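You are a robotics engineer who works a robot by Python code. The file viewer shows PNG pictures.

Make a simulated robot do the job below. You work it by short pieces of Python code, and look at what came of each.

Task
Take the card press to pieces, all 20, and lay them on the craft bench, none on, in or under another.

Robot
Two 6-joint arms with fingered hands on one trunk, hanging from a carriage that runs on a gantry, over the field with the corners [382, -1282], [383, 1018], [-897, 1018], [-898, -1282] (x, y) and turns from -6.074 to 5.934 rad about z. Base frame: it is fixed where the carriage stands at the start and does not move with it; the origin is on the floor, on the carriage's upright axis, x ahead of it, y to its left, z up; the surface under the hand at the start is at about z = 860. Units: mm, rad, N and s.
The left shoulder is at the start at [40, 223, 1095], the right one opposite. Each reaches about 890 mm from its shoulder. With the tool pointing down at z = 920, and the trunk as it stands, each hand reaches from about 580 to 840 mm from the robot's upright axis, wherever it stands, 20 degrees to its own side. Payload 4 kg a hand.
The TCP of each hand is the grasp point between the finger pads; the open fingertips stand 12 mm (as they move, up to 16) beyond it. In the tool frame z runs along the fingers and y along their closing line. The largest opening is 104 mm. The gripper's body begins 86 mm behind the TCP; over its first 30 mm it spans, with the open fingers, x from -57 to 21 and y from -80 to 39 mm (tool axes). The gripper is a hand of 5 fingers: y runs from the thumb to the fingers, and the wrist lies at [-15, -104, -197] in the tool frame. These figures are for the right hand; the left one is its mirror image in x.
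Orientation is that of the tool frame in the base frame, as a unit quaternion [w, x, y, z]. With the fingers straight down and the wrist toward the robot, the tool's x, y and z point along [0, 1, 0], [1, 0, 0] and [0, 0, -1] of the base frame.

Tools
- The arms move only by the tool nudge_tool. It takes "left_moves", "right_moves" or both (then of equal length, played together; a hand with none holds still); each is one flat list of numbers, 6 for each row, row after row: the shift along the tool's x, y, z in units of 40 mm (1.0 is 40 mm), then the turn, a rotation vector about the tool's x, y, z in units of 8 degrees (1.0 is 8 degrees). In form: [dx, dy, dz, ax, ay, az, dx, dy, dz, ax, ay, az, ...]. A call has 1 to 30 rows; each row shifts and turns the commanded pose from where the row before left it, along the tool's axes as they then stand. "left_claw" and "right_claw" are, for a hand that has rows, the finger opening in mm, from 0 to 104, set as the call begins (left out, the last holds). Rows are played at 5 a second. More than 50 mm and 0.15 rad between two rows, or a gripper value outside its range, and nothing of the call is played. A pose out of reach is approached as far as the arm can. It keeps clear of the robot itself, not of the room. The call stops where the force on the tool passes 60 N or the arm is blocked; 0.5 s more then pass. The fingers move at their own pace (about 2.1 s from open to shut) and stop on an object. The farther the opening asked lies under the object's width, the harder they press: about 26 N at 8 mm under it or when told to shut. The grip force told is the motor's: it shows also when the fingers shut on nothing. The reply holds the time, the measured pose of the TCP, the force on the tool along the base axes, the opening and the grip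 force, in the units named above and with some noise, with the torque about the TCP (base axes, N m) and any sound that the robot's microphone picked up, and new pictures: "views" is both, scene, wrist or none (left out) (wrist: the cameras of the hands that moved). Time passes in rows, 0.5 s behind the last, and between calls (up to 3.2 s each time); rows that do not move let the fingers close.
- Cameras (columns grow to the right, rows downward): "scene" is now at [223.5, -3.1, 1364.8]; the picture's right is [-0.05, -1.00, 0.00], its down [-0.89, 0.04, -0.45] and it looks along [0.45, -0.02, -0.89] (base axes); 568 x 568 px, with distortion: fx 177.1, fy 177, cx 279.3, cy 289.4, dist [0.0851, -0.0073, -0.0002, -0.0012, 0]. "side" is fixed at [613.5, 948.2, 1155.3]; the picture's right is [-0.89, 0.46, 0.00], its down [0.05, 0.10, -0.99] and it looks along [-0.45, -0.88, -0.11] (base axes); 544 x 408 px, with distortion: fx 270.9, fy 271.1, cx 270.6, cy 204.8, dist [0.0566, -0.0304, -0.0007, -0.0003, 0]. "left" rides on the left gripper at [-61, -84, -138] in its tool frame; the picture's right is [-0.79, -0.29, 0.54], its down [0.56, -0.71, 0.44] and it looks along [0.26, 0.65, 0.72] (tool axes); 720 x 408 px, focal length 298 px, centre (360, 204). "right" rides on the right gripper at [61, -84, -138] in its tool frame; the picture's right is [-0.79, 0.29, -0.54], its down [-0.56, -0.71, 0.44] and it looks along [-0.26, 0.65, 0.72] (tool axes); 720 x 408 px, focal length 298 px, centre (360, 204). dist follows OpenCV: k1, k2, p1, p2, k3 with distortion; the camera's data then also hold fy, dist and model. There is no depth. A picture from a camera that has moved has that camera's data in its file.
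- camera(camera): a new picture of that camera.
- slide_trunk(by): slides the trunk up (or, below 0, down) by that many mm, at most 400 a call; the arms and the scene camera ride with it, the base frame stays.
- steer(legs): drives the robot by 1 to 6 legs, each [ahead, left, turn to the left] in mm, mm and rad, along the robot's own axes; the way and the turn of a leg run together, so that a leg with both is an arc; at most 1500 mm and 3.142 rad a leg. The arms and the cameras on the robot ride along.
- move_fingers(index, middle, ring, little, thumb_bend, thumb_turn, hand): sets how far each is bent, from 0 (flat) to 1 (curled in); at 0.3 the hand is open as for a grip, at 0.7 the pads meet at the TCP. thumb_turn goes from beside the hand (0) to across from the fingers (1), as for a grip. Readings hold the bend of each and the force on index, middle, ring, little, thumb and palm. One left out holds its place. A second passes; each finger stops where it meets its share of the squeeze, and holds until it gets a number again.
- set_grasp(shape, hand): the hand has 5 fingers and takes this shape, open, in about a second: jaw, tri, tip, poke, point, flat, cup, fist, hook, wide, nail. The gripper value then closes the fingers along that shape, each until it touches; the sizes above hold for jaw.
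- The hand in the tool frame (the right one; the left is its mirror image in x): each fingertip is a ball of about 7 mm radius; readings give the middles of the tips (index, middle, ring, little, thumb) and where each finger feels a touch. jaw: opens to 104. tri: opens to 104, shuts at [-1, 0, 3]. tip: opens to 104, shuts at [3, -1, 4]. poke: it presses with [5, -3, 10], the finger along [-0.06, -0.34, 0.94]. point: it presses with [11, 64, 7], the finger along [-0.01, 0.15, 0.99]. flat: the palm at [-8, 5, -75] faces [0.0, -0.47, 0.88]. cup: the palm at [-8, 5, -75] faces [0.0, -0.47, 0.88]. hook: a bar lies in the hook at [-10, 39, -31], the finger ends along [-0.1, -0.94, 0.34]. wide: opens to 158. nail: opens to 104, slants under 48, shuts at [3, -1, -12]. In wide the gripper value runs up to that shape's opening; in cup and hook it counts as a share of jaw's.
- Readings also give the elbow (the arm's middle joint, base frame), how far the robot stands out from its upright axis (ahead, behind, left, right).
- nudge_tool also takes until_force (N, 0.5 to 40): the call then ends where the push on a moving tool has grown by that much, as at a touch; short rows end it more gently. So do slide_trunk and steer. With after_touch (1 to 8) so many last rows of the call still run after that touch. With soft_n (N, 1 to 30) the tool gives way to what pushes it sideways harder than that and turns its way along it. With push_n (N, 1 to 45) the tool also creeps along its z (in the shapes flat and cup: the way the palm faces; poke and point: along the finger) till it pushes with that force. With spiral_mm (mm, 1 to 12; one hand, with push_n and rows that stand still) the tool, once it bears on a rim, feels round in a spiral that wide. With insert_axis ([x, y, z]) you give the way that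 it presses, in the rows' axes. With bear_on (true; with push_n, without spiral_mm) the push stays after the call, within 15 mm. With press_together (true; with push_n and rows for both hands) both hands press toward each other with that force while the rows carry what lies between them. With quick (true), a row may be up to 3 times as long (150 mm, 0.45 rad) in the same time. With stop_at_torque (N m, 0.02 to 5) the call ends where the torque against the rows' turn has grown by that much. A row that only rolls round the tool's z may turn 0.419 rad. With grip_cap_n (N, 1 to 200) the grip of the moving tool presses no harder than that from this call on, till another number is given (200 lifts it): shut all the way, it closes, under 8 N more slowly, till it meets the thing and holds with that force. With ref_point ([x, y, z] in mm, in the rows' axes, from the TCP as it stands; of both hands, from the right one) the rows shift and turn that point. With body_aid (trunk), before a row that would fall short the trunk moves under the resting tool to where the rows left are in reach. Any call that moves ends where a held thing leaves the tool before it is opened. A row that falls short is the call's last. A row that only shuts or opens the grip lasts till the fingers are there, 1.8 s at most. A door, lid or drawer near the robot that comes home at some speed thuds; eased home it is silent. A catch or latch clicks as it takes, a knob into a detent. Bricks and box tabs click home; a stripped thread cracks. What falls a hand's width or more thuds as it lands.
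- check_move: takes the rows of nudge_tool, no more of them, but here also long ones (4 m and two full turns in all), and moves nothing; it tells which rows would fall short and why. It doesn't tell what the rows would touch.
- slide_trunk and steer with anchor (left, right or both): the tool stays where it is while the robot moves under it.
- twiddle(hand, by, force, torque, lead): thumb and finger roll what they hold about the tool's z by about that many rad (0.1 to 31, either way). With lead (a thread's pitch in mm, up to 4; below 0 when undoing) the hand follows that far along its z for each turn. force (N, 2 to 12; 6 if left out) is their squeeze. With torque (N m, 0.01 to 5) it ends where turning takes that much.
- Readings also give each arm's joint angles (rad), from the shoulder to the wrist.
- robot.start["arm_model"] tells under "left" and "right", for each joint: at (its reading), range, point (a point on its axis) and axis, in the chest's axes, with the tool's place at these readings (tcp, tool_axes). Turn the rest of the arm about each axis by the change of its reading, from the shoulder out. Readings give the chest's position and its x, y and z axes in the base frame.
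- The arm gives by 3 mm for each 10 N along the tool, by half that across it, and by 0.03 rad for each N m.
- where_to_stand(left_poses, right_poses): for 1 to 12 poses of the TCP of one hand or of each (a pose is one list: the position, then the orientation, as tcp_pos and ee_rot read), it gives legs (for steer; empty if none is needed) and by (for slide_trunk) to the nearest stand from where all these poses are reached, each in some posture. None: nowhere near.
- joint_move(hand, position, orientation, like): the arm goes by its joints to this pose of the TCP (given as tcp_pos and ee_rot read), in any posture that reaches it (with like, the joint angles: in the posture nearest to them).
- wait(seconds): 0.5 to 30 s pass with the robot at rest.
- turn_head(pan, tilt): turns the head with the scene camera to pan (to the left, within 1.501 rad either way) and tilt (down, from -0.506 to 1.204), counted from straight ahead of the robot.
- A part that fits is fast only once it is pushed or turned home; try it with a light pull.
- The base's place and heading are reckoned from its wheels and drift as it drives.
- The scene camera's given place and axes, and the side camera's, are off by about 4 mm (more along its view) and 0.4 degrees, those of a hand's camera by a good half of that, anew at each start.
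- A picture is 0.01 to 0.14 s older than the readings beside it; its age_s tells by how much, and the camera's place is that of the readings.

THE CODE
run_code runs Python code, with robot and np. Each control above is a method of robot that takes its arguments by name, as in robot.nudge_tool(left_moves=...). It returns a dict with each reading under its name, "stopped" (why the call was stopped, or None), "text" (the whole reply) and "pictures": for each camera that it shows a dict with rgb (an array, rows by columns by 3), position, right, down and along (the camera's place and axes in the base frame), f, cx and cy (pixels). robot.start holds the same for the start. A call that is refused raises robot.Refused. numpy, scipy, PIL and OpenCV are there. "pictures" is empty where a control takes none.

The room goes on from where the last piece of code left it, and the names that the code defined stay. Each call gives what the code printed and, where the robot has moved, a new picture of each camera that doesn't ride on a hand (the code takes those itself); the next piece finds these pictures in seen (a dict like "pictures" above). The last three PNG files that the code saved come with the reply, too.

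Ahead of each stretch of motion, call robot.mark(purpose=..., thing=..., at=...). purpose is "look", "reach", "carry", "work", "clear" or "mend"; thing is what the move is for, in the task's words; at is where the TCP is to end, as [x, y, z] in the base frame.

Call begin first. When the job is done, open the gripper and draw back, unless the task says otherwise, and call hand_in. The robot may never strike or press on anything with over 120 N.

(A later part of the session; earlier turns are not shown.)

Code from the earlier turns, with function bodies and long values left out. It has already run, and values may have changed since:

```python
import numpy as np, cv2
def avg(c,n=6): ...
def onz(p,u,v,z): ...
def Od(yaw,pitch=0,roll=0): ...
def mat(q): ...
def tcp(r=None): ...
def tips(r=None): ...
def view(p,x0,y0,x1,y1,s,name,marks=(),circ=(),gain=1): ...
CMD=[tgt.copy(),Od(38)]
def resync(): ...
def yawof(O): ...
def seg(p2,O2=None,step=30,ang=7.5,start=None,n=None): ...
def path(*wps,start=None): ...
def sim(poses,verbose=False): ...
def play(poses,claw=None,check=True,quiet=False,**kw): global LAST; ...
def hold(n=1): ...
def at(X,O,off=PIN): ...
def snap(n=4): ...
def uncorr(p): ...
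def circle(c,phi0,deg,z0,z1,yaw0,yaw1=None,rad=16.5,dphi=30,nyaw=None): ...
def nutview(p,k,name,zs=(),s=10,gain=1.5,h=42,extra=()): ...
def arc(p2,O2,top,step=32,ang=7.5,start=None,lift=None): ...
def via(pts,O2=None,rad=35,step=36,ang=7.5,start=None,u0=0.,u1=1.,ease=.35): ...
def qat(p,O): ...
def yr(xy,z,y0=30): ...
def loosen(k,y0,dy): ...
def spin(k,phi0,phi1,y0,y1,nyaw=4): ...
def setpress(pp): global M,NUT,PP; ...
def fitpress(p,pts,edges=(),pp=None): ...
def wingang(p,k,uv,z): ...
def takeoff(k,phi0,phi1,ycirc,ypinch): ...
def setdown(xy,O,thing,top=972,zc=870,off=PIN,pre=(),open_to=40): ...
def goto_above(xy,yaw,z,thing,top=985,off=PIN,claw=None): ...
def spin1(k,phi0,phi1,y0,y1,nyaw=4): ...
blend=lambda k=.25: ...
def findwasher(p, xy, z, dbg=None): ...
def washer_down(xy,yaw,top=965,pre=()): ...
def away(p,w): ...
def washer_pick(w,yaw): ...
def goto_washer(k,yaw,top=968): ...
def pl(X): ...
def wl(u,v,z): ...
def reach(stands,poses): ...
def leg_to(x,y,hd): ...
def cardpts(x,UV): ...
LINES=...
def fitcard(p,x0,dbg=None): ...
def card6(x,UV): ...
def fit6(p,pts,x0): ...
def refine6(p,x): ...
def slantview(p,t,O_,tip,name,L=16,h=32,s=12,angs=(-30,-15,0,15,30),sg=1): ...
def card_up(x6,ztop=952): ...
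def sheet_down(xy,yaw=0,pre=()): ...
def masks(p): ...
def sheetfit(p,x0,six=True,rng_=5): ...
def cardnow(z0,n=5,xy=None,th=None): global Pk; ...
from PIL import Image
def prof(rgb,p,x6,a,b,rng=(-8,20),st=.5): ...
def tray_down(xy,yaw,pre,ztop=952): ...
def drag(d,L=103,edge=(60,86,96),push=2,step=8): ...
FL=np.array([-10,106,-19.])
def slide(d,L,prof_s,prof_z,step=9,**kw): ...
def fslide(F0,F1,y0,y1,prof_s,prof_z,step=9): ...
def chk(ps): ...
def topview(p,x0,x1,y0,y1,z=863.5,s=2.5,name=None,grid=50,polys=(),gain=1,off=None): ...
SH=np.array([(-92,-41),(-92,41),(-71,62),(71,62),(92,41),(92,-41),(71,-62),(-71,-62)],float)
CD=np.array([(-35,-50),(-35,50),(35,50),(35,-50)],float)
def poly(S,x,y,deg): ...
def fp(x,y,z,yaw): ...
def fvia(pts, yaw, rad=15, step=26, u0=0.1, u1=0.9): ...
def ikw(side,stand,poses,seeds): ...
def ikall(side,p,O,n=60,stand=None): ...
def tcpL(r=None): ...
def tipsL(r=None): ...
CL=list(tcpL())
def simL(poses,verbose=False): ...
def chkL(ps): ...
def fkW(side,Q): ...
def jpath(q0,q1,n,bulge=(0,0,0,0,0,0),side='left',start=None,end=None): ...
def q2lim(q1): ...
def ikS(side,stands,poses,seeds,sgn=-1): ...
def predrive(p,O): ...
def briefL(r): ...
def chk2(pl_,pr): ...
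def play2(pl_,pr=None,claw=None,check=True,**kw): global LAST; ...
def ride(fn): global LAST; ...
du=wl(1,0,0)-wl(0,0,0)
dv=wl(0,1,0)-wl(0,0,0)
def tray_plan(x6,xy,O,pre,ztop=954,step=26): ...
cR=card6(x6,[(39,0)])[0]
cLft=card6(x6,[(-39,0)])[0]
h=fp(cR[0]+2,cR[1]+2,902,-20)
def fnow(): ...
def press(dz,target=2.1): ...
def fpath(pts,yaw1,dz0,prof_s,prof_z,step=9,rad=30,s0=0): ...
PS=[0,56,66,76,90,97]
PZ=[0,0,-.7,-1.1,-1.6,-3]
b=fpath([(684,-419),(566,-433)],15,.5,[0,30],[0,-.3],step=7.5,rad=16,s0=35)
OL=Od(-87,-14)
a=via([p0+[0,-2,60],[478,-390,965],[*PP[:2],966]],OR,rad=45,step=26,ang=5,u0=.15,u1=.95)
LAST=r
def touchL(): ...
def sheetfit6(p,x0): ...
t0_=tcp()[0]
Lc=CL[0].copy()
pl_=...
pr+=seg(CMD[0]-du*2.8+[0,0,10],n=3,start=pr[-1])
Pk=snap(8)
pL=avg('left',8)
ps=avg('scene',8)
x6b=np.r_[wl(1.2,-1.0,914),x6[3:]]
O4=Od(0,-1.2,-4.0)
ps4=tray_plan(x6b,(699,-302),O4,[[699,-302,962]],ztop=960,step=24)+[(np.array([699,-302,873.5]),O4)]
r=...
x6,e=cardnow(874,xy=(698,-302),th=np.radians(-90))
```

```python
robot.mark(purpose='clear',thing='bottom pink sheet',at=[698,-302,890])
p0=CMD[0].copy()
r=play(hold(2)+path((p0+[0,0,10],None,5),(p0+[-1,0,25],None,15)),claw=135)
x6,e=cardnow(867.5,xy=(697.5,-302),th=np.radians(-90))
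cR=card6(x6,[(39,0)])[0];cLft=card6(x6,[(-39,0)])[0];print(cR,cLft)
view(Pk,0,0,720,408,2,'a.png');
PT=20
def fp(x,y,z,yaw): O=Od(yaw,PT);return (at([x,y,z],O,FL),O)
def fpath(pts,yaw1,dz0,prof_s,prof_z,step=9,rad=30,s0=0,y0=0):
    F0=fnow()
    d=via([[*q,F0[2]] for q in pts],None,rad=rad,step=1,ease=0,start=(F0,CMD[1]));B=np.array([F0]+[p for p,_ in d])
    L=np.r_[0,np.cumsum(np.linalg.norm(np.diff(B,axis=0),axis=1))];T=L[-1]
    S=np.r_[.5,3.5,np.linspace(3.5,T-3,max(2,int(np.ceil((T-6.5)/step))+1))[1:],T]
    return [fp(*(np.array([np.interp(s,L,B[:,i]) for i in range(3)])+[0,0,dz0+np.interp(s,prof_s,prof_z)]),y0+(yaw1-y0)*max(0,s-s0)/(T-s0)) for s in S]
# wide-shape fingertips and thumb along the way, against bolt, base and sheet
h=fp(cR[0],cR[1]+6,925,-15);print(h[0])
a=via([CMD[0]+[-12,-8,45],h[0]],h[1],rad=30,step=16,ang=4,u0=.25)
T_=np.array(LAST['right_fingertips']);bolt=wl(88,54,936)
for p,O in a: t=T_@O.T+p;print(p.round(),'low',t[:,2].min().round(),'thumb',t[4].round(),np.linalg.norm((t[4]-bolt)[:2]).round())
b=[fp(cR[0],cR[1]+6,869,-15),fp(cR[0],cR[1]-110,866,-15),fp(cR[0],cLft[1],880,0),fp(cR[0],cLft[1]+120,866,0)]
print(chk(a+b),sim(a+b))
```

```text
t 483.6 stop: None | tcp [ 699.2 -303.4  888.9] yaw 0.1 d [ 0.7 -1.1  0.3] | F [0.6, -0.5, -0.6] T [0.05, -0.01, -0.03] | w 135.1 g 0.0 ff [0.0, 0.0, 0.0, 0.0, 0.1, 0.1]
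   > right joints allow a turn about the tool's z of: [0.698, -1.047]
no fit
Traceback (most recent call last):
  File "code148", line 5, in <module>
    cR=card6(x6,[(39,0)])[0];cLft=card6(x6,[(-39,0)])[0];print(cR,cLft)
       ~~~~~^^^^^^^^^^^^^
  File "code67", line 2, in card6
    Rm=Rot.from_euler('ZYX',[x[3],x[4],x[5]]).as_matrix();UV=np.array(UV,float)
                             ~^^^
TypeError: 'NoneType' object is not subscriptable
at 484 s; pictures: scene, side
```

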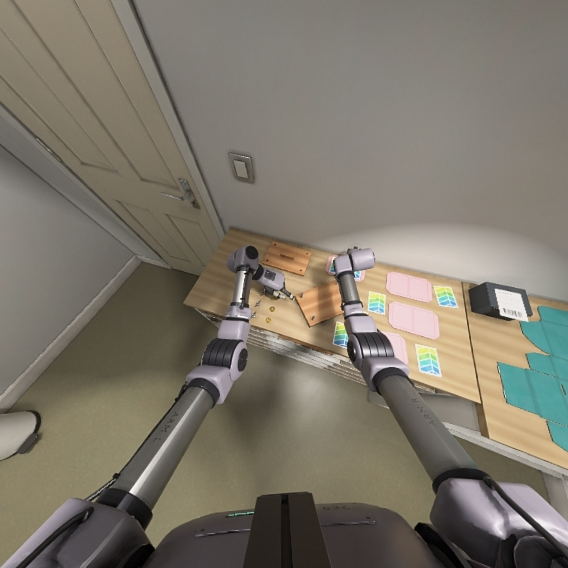

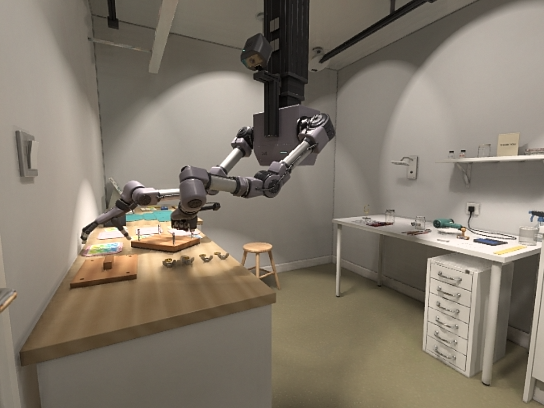

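```python
import inspect
Pk=snap(5)
Image.fromarray(Pk['rgb'].astype(np.uint8)).resize((1440,816),Image.BICUBIC).save('h.png')
ps_=avg('scene',5)
if isinstance(ps_,tuple): ps_=ps_[0]
topview(ps_,280,810,-800,120,s=1.4,name='t.png')
print(tcp(),CMD)
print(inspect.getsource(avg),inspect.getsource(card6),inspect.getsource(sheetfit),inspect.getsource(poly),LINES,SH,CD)
```

```text
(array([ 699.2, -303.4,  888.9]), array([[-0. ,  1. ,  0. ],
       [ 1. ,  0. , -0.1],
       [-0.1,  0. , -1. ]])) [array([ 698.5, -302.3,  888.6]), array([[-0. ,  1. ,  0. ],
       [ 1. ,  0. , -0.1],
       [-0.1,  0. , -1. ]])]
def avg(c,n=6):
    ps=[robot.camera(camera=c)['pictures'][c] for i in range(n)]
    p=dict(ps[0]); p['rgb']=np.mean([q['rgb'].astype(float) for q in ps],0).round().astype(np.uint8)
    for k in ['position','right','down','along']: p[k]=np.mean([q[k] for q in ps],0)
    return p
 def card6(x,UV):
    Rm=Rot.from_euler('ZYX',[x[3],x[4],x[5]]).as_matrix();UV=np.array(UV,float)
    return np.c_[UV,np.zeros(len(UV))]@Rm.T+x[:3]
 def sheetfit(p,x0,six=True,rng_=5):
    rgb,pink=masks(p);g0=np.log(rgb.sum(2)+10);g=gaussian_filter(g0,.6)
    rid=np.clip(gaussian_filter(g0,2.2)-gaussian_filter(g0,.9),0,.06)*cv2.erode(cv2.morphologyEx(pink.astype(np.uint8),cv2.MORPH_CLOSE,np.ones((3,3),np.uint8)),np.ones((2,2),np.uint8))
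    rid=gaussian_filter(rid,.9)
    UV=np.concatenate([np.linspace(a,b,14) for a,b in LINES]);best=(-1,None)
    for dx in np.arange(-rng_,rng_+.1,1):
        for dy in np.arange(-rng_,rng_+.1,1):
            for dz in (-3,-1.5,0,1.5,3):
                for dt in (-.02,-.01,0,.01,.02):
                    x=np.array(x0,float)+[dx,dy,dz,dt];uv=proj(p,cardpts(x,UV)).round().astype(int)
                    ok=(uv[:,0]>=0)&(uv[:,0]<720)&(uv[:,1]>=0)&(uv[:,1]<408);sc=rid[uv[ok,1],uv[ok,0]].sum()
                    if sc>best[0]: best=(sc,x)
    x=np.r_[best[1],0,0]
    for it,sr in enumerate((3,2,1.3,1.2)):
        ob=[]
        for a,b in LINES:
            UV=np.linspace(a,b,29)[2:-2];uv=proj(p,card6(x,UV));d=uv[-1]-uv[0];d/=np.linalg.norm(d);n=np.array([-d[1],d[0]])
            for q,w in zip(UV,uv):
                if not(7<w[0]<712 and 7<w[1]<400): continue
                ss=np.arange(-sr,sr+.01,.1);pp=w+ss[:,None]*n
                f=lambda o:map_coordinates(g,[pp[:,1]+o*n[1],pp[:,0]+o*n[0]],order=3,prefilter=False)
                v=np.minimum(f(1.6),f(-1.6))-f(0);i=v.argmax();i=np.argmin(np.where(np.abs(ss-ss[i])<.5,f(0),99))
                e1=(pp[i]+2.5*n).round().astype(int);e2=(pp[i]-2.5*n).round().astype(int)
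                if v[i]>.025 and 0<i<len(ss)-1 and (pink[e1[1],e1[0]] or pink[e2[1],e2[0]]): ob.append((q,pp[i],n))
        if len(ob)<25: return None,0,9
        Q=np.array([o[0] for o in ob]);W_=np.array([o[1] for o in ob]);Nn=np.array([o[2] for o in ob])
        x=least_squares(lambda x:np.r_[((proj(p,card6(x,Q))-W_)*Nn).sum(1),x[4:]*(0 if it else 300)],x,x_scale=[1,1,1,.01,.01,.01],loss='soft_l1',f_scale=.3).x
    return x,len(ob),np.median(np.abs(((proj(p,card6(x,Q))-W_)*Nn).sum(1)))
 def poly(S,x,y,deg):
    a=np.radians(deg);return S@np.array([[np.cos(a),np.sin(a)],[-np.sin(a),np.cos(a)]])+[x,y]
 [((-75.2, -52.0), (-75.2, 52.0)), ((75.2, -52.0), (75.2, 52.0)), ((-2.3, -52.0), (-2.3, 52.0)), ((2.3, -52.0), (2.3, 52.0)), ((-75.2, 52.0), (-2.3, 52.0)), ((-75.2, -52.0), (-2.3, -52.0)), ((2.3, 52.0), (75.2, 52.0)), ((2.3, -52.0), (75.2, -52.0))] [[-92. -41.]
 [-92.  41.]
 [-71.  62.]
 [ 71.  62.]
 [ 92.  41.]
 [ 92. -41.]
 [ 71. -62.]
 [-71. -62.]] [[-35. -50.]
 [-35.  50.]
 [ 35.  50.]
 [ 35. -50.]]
at 484 s; pictures: h.png, t.png
```

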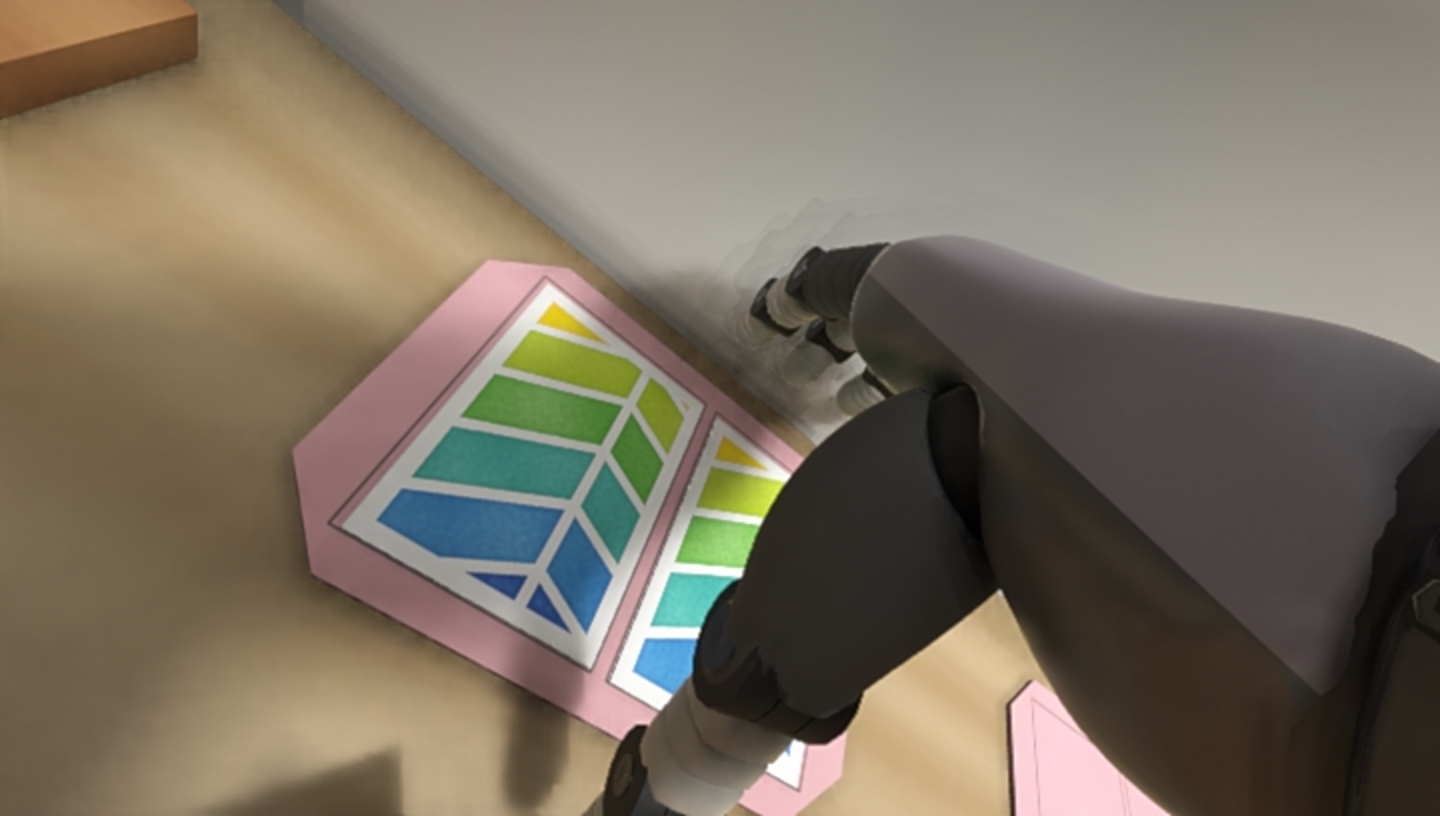

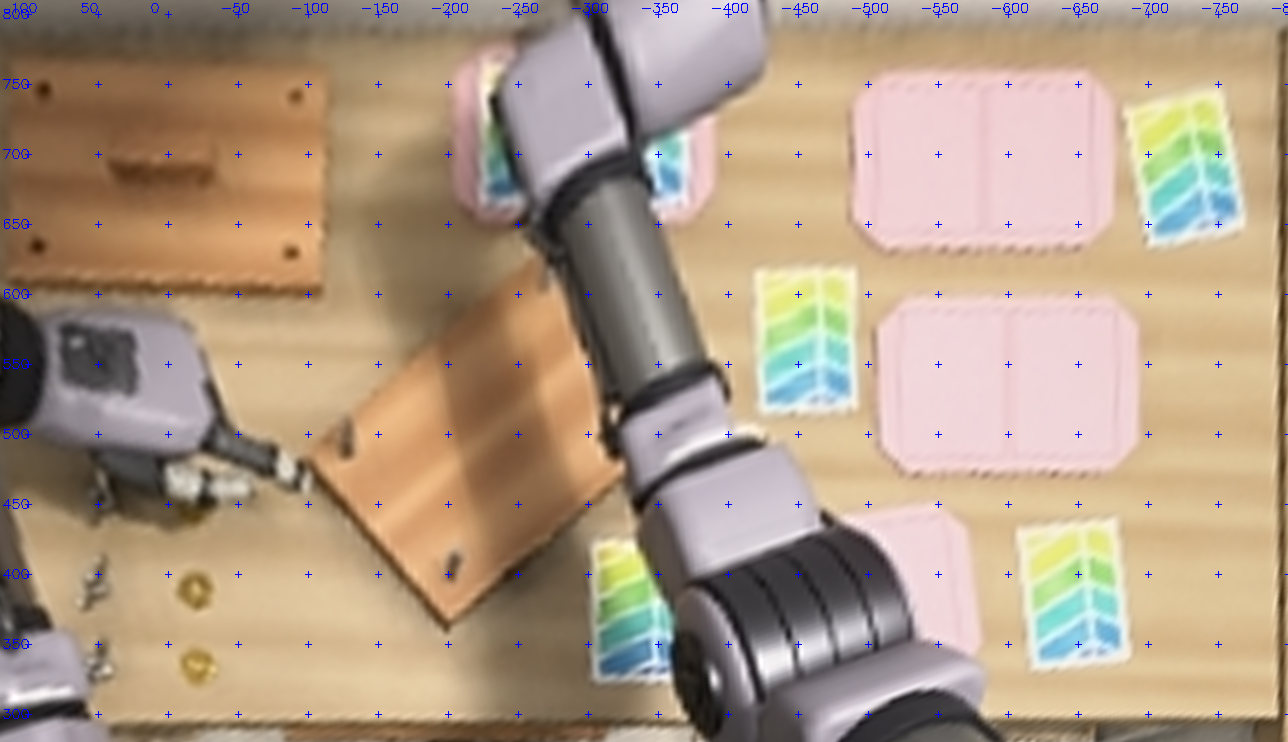

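```python
Pk=snap(5)
x6,e=cardnow(864.5,xy=(713,-297),th=np.radians(-90))
print(x6)
for nm,uv in dict(c_nl=(343,527),c_fl=(549,285),c_nr=(589,667),c_fr=(702,405),r_nl=(610,681),r_fl=(717,417),r_nr=(799,787)).items():
    print(nm,onz(Pk,np.array(uv)/2-.25,865.5))
view(Pk,100,100,520,408,3,'h.png')
print(tips(),LAST['text'])
```

```text
sheet [ 710.8 -300.8  867. ] [-90.64, -0.15, -1.21] 151 0.12 tool c/far/near [[4.1, 11.1, 22.0], [3.5, 73.0, 24.7], [4.8, -50.8, 19.2]]
[ 710.8 -300.8  867.    -1.6   -0.    -0. ]
Traceback (most recent call last):
  File "code151", line 6, in <module>
    print(nm,onz(Pk,np.array(uv)/2-.25,865.5))
             ~~~^^^^^^^^^^^^^^^^^^^^^^^^^^^^^
TypeError: onz() missing 1 required positional argument: 'z'
at 484 s; pictures: none, as the robot has not moved
```

```python
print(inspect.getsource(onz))
for nm,uv in dict(c_nl=(343,527),c_fl=(549,285),c_nr=(589,667),c_fr=(702,405),r_nl=(610,681),r_fl=(717,417),r_nr=(799,787)).items():
    u,v=np.array(uv)/2-.25
    print(nm,onz(Pk,u,v,867.5))
view(Pk,100,100,520,408,3,'h.png')
print(tips(),LAST['text'])
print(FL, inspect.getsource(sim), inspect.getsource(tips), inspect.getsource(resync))
```

```text
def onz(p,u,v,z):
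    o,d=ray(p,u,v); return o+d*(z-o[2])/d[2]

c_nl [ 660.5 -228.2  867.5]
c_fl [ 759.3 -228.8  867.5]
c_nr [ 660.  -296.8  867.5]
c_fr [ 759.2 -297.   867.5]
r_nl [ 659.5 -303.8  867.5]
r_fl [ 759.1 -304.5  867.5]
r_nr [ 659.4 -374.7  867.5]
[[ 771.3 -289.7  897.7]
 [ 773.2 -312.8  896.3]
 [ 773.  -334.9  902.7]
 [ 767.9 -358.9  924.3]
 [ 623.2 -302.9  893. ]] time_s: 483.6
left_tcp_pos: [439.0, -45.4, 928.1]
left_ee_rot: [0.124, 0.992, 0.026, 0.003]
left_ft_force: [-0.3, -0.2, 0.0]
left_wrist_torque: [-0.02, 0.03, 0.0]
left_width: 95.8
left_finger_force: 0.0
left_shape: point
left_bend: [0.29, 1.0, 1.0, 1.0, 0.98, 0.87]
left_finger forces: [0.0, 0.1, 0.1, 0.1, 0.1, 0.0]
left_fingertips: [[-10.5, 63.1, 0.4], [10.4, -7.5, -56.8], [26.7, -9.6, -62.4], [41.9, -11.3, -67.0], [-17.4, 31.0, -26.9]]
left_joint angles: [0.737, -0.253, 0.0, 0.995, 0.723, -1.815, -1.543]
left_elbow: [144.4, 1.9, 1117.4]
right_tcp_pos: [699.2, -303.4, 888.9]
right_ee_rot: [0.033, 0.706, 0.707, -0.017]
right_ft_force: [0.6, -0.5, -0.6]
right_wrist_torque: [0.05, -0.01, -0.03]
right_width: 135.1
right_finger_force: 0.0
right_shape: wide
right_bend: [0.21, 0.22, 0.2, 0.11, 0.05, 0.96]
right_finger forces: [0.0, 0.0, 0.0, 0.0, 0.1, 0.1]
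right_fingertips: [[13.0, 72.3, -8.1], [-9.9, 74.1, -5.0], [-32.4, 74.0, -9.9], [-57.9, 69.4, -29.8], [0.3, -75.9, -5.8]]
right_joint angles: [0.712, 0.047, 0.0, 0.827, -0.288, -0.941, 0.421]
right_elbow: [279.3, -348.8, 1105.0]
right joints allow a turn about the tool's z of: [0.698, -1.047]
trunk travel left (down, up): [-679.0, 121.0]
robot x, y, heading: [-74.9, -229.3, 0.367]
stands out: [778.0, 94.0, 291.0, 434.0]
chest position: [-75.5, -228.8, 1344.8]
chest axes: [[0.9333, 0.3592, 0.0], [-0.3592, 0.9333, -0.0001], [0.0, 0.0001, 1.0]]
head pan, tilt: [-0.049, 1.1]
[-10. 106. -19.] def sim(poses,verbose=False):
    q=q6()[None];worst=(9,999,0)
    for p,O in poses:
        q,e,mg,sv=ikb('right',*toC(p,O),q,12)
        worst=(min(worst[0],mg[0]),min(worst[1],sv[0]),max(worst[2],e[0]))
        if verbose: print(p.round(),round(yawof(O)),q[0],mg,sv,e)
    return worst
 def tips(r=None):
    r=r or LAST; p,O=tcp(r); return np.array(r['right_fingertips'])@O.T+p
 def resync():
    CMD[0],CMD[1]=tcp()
at 484 s; pictures: h.png
```

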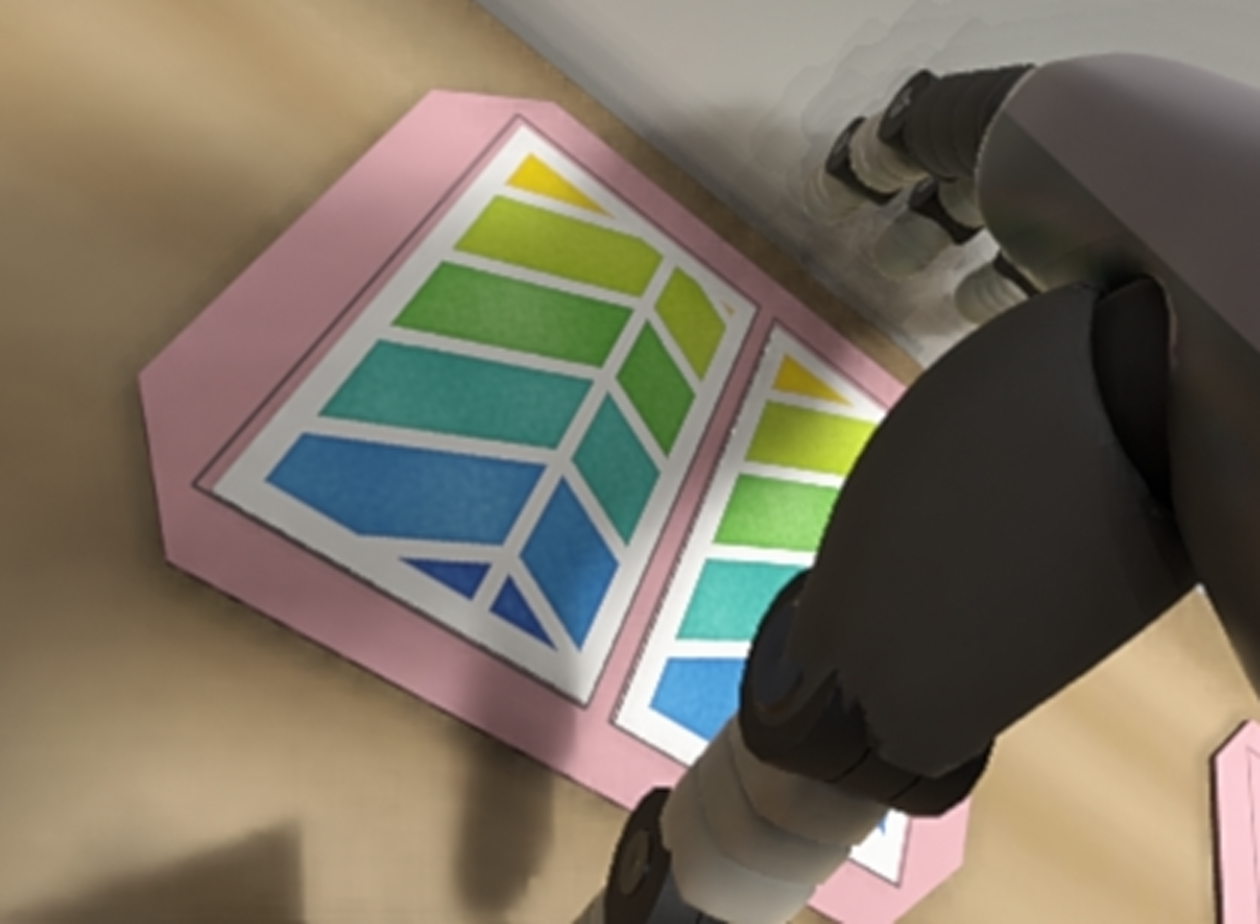

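```python
PIT=15
def fp(x,y,z,yaw,pit=None): O=Od(yaw,PIT if pit is None else pit);return (at([x,y,z],O,FL),O)
def fvia(pts,yaw,rad=15,step=26,u0=.1,u1=.9):
    O0=CMD[1];F0=CMD[0]+O0@FL
    ps=via(pts,Od(yaw,PIT),rad=rad,step=step,ang=6,u0=u0,u1=u1,start=(F0,O0),ease=.6)
    return [(at(p,O,FL),O) for p,O in ps]
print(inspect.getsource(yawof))
for pit in (10,15,20):
  for yaw in (-15,-5,5,15):
    o=[]
    for y in (-338,-445,-261,-150):
        ps=path(fp(712,y,870,yaw,pit))
        w=sim(ps);o.append((round(w[0],2),int(w[1]),round(w[2],1),chk(ps)[:60]))
    print(pit,yaw,o)
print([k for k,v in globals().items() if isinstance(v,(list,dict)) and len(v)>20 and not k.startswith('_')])
```

```text
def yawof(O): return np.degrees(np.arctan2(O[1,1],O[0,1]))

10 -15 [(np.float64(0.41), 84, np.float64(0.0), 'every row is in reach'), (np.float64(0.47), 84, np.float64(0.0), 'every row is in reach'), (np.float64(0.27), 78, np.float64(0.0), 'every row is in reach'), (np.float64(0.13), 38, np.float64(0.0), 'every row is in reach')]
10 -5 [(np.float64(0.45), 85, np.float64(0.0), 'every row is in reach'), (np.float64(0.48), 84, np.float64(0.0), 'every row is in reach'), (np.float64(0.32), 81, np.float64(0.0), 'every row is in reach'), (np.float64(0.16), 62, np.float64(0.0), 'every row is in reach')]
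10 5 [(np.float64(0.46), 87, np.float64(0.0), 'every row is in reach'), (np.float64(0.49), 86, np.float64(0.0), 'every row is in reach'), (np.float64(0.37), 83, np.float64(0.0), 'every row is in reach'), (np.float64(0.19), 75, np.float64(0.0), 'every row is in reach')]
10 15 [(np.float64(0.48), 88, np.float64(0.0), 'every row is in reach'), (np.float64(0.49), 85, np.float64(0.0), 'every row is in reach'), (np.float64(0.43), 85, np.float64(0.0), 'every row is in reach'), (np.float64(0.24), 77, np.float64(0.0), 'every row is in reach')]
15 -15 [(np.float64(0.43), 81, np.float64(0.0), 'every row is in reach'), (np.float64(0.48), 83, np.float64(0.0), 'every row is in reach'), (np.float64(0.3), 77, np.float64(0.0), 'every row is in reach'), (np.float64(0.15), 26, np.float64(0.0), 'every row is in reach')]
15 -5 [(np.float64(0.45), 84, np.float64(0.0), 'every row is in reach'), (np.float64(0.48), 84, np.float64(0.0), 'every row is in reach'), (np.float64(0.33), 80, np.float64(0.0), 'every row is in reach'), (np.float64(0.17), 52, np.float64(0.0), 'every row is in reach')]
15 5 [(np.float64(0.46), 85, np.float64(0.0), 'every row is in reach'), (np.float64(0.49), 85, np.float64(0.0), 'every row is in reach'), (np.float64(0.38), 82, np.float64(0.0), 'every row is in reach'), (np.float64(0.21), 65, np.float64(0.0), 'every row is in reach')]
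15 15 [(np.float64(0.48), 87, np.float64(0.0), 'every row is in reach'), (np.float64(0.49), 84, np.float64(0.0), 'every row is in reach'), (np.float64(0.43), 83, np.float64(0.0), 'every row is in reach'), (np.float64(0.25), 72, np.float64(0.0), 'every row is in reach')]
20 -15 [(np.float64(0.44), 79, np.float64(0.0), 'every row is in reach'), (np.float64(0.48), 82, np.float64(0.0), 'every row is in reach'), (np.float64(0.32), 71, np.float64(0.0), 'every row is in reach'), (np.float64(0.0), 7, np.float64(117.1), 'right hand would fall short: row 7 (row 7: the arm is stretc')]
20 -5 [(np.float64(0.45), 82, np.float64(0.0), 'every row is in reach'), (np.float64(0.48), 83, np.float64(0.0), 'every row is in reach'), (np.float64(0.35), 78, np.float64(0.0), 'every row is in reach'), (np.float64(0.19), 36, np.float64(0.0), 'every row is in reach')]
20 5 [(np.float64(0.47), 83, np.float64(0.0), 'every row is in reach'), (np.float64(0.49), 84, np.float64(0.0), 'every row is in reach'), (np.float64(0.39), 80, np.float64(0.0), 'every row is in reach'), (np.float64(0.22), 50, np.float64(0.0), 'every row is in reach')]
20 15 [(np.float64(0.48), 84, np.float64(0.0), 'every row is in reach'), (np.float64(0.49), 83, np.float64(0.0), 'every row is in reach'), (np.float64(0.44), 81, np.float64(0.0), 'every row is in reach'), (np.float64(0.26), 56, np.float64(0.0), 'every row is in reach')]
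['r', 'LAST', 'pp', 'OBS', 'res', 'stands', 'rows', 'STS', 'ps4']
at 484 s; pictures: scene, side
```

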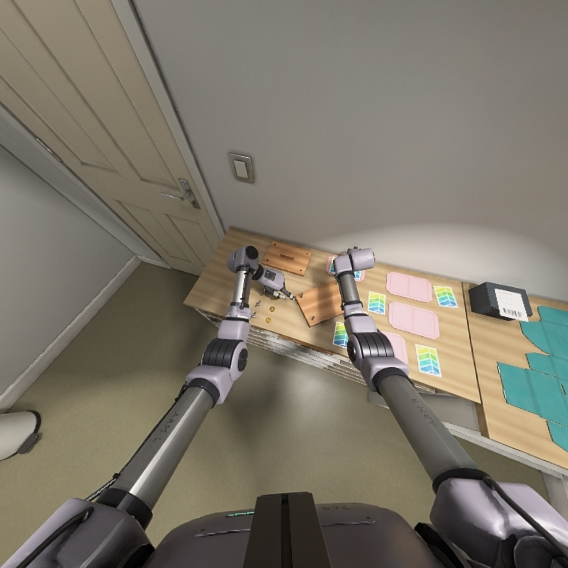

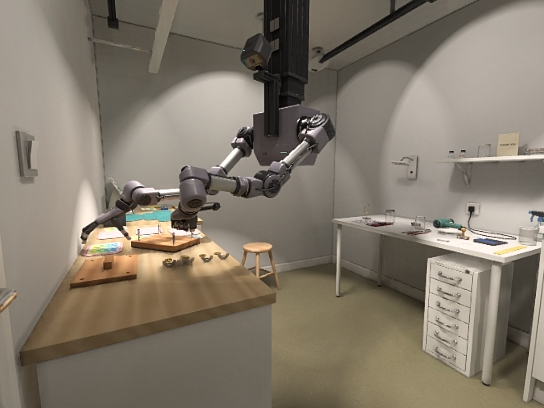

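```python
PIT=15
H=fp(712,-334,915,8)
pr=via([CMD[0]+[-4,-3,50],[640,-340,958],H[0]],H[1],rad=25,step=26,u0=.2,u1=.95,ease=.6)
for p,O in pr:
    T=np.array(LAST['right_fingertips'])@O.T+p
    print(p.round(),T[4].round(),T[1].round())
for tgt,yw,pt in (([420,110,1030],-45,0),([430,120,1020],-30,0),([450,150,1030],-20,0),([430,100,1010],-60,-5)):
    plf=via([CL[0]+[0,20,55],tgt],Od(yw,pt),start=tuple(CL),rad=40,step=26,u0=.1,u1=1,ease=.6)
    print(tgt,len(plf),len(pr),simL(plf),chkL(plf))
```

```text
[ 698. -303.  898.] [ 622. -302.  902.] [ 772. -312.  905.]
[ 697. -304.  913.] [ 621. -303.  917.] [ 771. -313.  920.]
[ 690. -308.  934.] [ 614. -309.  942.] [ 764. -316.  939.]
[ 668. -322.  948.] [ 593. -326.  961.] [ 742. -328.  947.]
[ 642. -336.  952.] [ 568. -342.  970.] [ 716. -339.  945.]
[ 622. -340.  941.] [ 550. -348.  963.] [ 696. -341.  929.]
[ 611. -339.  930.] [ 540. -349.  955.] [ 684. -339.  916.]
[ 604. -339.  924.] [ 533. -349.  949.] [ 678. -339.  910.]
[420, 110, 1030] 10 8 ([0.1, 67.77, 0.0], [0.65, -0.09, 1.58, 0.52, -1.87, -0.86]) every row is in reach
[430, 120, 1020] 13 8 ([0.13, 67.27, 0.0], [0.61, -0.12, 1.6, 0.37, -1.75, -0.69]) every row is in reach
[450, 150, 1030] 15 8 ([0.13, 67.26, 0.0], [0.66, -0.09, 1.53, 0.32, -1.66, -0.56]) every row is in reach
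[430, 100, 1010] 9 8 ([0.09, 67.84, 0.0], [0.69, -0.05, 1.42, 0.72, -1.87, -1.08]) every row is in reach
at 484 s; pictures: scene, side
```

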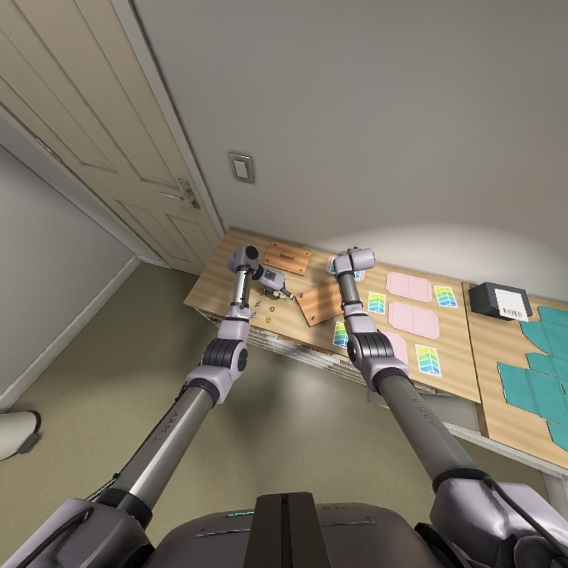

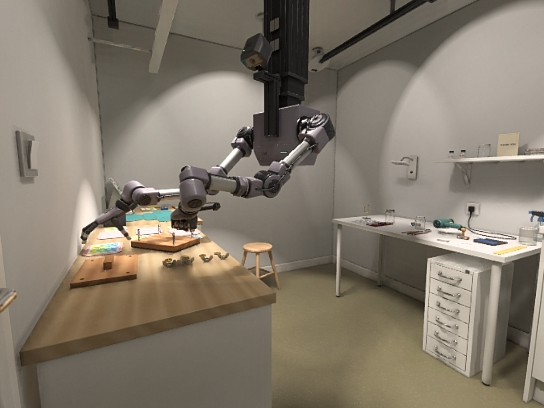

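```python
H=fp(712,-334,932,8)
pr=via([CMD[0]+[-4,-3,52],[645,-335,960],H[0]],H[1],rad=25,step=22,u0=.2,u1=.95,ease=.6)
plf=via([CL[0]+[0,20,55],[420,110,1030]],Od(-55,-3),start=tuple(CL),rad=40,step=28,u0=.1,u1=1,ease=.6)
print(len(pr),len(plf))
robot.mark(purpose='reach',thing='right card on the bottom sheet',at=[float(v) for v in H[0]])
play2(plf,pr)
LAST=robot.set_grasp(shape='flat',hand='right')
print(LAST['right_fingertips'],tips(),tcp()[0])
Pk=snap(4);view(Pk,0,0,720,408,2,'h.png',marks=[[712,-338,865],[712,-261,865],[588,-269,936]])
```

```text
9 9
t 485.9 stop: None | tcp [ 606.2 -339.8  942.4] yaw 7.9 d [ 1.9 -0.8  1.3] | F [-1.3, 0.4, 0.2] T [0.02, 0.02, -0.02] | w 135.5 g 0.1 ff [0.0, 0.0, 0.0, 0.1, 0.1, 0.0]
   > left joints allow a turn about the tool's z of: [0.175, -0.873]
   > right joints allow a turn about the tool's z of: [1.571, -1.396]
   L tcp [ 420.5  108.8 1026.7] d [ 0.5 -1.2 -3.3] F [0.1, 0.7, 0.0] ff [0.1, 0.0, 0.1, 0.0, 0.0, 0.0] touch None
[[15.0, 95.2, -22.4], [-10.1, 104.0, -16.7], [-34.9, 97.8, -23.6], [-57.6, 71.6, -31.4], [51.1, 49.8, -44.8]] [[ 700.9 -310.9  939.2]
 [ 711.4 -334.8  931.4]
 [ 710.6 -360.   939.8]
 [ 690.7 -385.6  954.1]
 [ 658.2 -280.4  972.5]] [ 606.2 -339.3  942.2]
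at 487 s; pictures: scene, side, h.png
```

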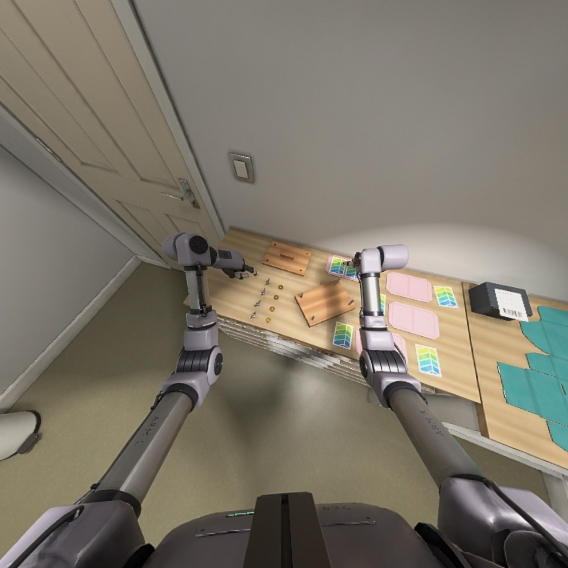

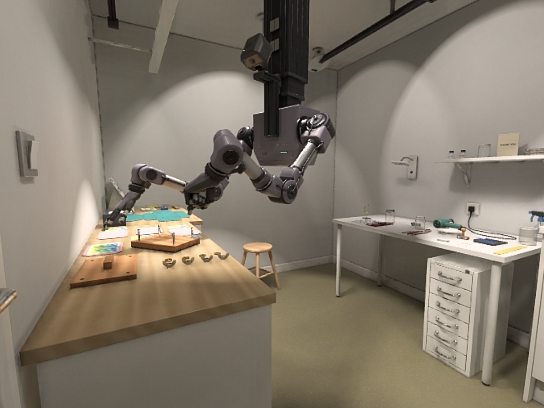

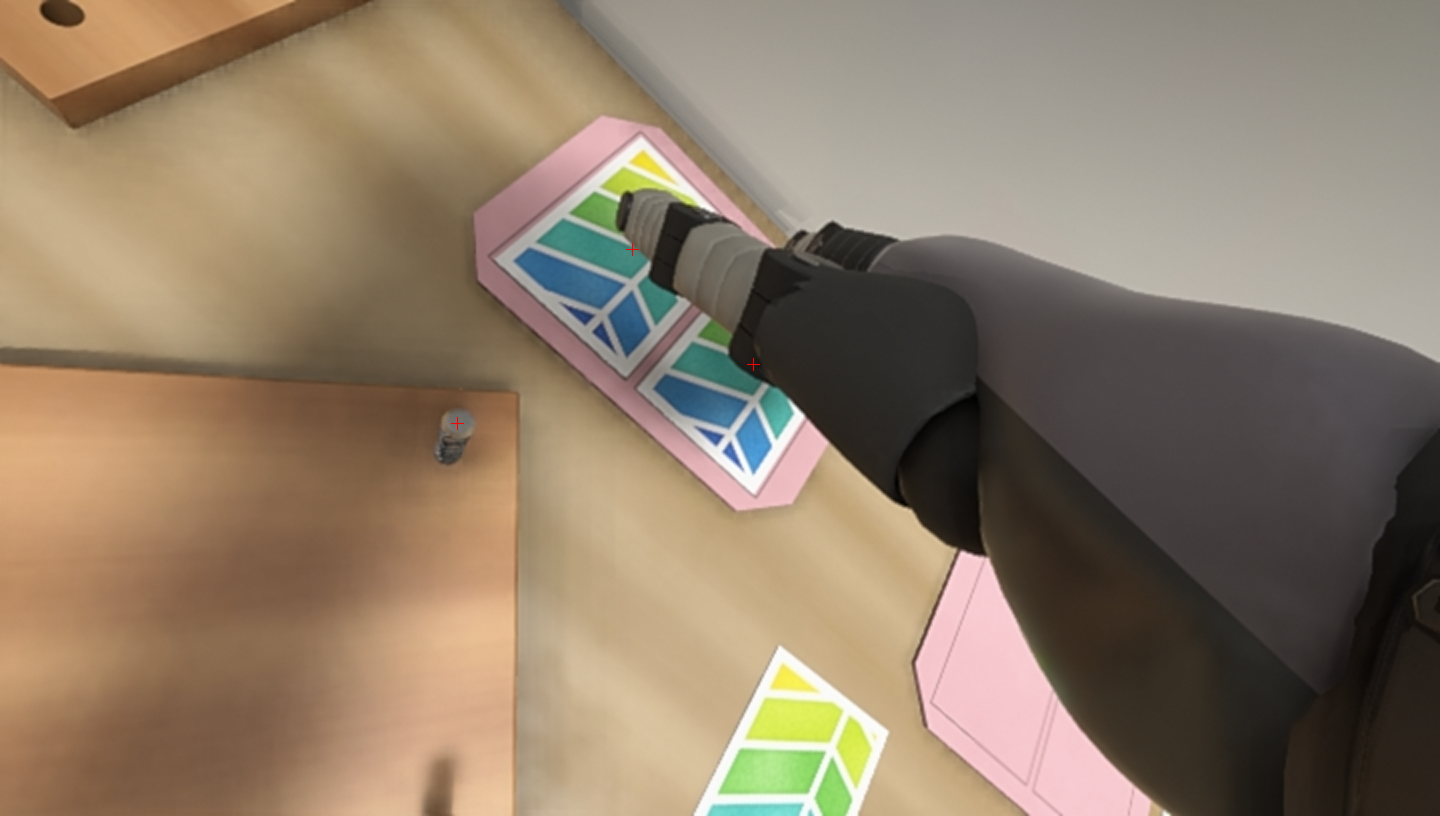

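```python
for nm,uv in dict(l_nl=(498,259),l_fl=(642,137),l_nr=(626,375),r_nl=(640,388),r_nr=(754,492),sh_nr=(737,510),sh_nr2=(792,503),sh_l=(475,213),sh_l2=(602,116),s3=(915,662),plate=(76,127),card=(780,646),card2=(888,733)).items():
    u,v=np.array(uv)/2-.25
    print(nm,onz(Pk,u,v,865 if nm[1]=='_' else 863 if nm[0]=='s' else 861.5))
ps_=avg('scene',5)
topview(ps_,540,810,-560,-60,s=2.5,name='t.png',polys=[poly(SH,712,-300,-90.6)])
print(PS,PZ)
```

```text
l_nl [ 663.4 -227.4  865. ]
l_fl [ 762.9 -227.1  865. ]
l_nr [ 663.  -296.3  865. ]
r_nl [ 662.8 -304.4  865. ]
r_nr [ 662.1 -373.6  865. ]
sh_nr [ 651.  -372.2  863. ]
sh_nr2 [ 671.9 -393.2  863. ]
sh_l [ 672.9 -207.6  863. ]
sh_l2 [ 756.3 -207.9  863. ]
s3 [ 652.7 -491.3  863. ]
plate [ 600.2 -113.2  861.5]
card [ 617.  -423.6  861.5]
card2 [ 618.1 -493.6  861.5]
[0, 56, 66, 76, 90, 97] [0, 0, -0.7, -1.1, -1.6, -3]
at 487 s; pictures: t.png
```

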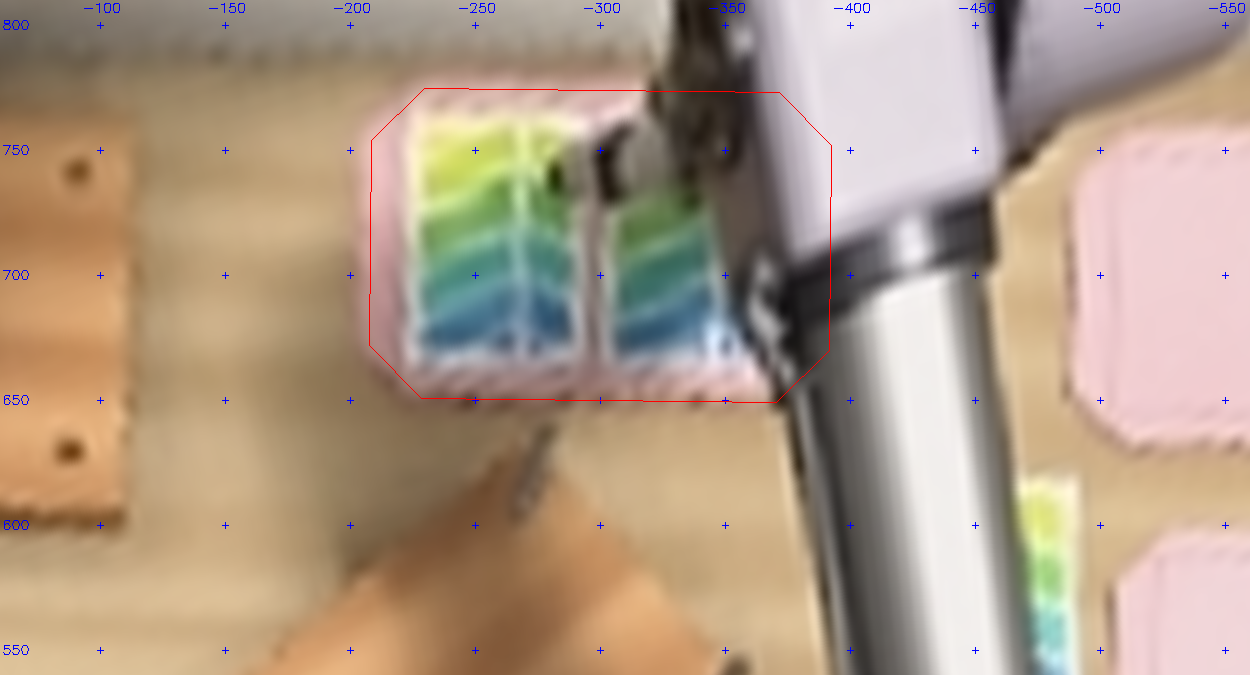

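```python
def fpath(pts,yaw1,dz0,prof_s,prof_z,step=9,rad=30,s0=0):
    F0=fnow();y0=yawof(CMD[1])
    d=via([[*q,F0[2]] for q in pts],None,rad=rad,step=1,ease=0,start=(F0,CMD[1]));B=np.array([F0]+[p for p,_ in d])
    L=np.r_[0,np.cumsum(np.linalg.norm(np.diff(B,axis=0),axis=1))];T=L[-1]
    S=[.5,3.5,9.5]
    while S[-1]<T-3.5-step*.6: S.append(S[-1]+(step if S[-1]<prof_s[-1]+5 else step*1.5))
    S=np.array(S);S[3:]=9.5+(S[3:]-9.5)*(T-3.5-9.5)/(S[-1]-9.5);S=np.r_[S,T]
    out=[]
    for s in S:
        O=Od(y0+(yaw1-y0)*max(0,s-s0)/(T-s0),PIT);X=np.array([np.interp(s,L,B[:,i]) for i in range(3)])+[0,0,dz0+np.interp(s,prof_s,prof_z)]
        out.append((at(X,O,FL),O))
    return out
robot.mark(purpose='reach',thing='right card on the bottom sheet',at=[float(v) for v in fp(713,-333,870,8)[0]])
ps=[fp(712.5,-333.5,z,8) for z in (922,905,888,878,873,870.5)]
r=play(ps)
print(tips(),r['right_finger forces'],r['right_fingertips'][1])
```

```text
t 488.3 stop: None | tcp [ 604.9 -337.3  881.2] yaw 7.9 d [0.1 1.2 1.6] | F [0.6, 0.4, -0.4] T [0.0, -0.02, -0.02] | w 0.4 g 0.1 ff [0.0, 0.0, 0.0, 0.0, 0.0, 0.0]
   > right joints allow a turn about the tool's z of: [1.396, -1.222]
[[ 700.5 -308.4  879.1]
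 [ 712.7 -331.6  872.3]
 [ 709.8 -357.9  878.6]
 [ 691.  -384.6  893.5]
 [ 664.9 -287.2  912.3]] [0.0, 0.0, 0.0, 0.0, 0.0, 0.0] [-9.2, 106.2, -19.5]
at 488 s; pictures: scene, side
```

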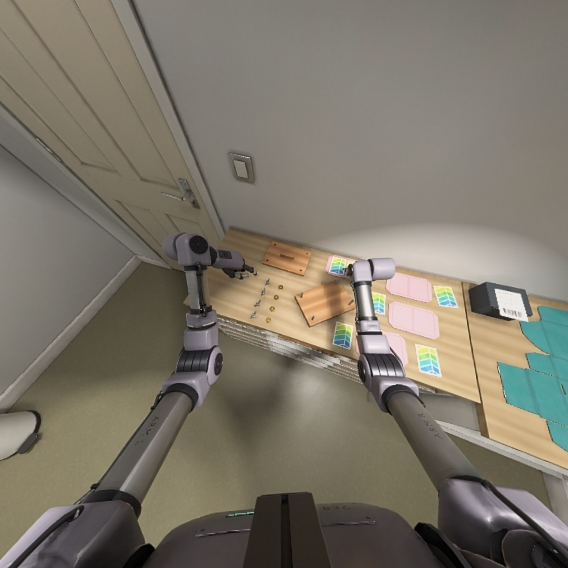

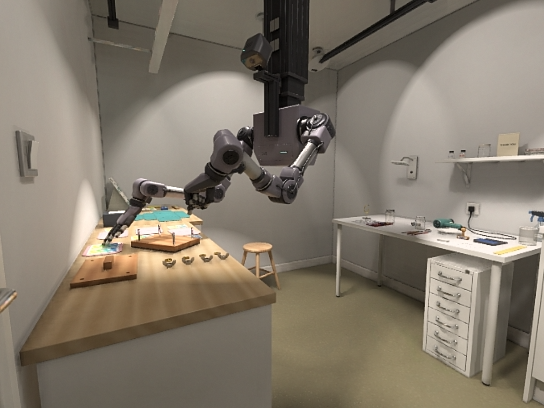

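```python
robot.mark(purpose='carry',thing='right card, slid off the bottom sheet',at=[float(v) for v in fp(713,-436,866,8)[0]])
dz=press(-2.2,2.0)*0.85
print(dz,fnow())
SL=fpath([(713,fnow()[1]-103)],8,dz,PS,PZ)
print([ (p+O@FL).round(1).tolist() for p,O in SL])
r=play(SL[:6])
print(tips()[1],r['right_finger forces'])
Pk=snap(4);view(Pk,150,50,560,408,3,'h.png',circ=[(np.r_[tips()[1][:2],865],4)])
```

```text
pad 0.3 [ 712.9 -332.8  870.7]
  pad 1.3 [ 714.  -333.6  869.5]
-0.595 [ 712.5 -333.5  866.3]
[[712.5, -334.0, 865.7], [712.5, -337.0, 865.7], [712.5, -343.0, 865.7], [712.6, -352.0, 865.7], [712.6, -361.0, 865.7], [712.7, -370.0, 865.7], [712.7, -379.0, 865.7], [712.8, -388.0, 865.7], [712.8, -397.0, 865.2], [712.9, -406.0, 864.7], [712.9, -415.0, 864.4], [712.9, -424.0, 864.0], [713.0, -433.0, 862.7], [713.0, -436.5, 862.7]]
t 491.3 stop: None | tcp [ 607.1 -373.2  878.4] yaw 8.1 d [2.1 1.8 3.6] | F [-0.5, 0.0, 1.5] T [0.0, -0.23, 0.02] | w 0.4 g 0.1 ff [0.0, 2.4, 0.1, 0.1, 0.1, 0.1]
   > right_touch: [-, [-9.5, 107.4, -13.5], -, -, -]
   > right joints allow a turn about the tool's z of: [1.396, -1.047]
[ 714.6 -367.8  870.5] [0.0, 2.4, 0.1, 0.1, 0.1, 0.1]
at 491 s; pictures: scene, side, h.png
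```

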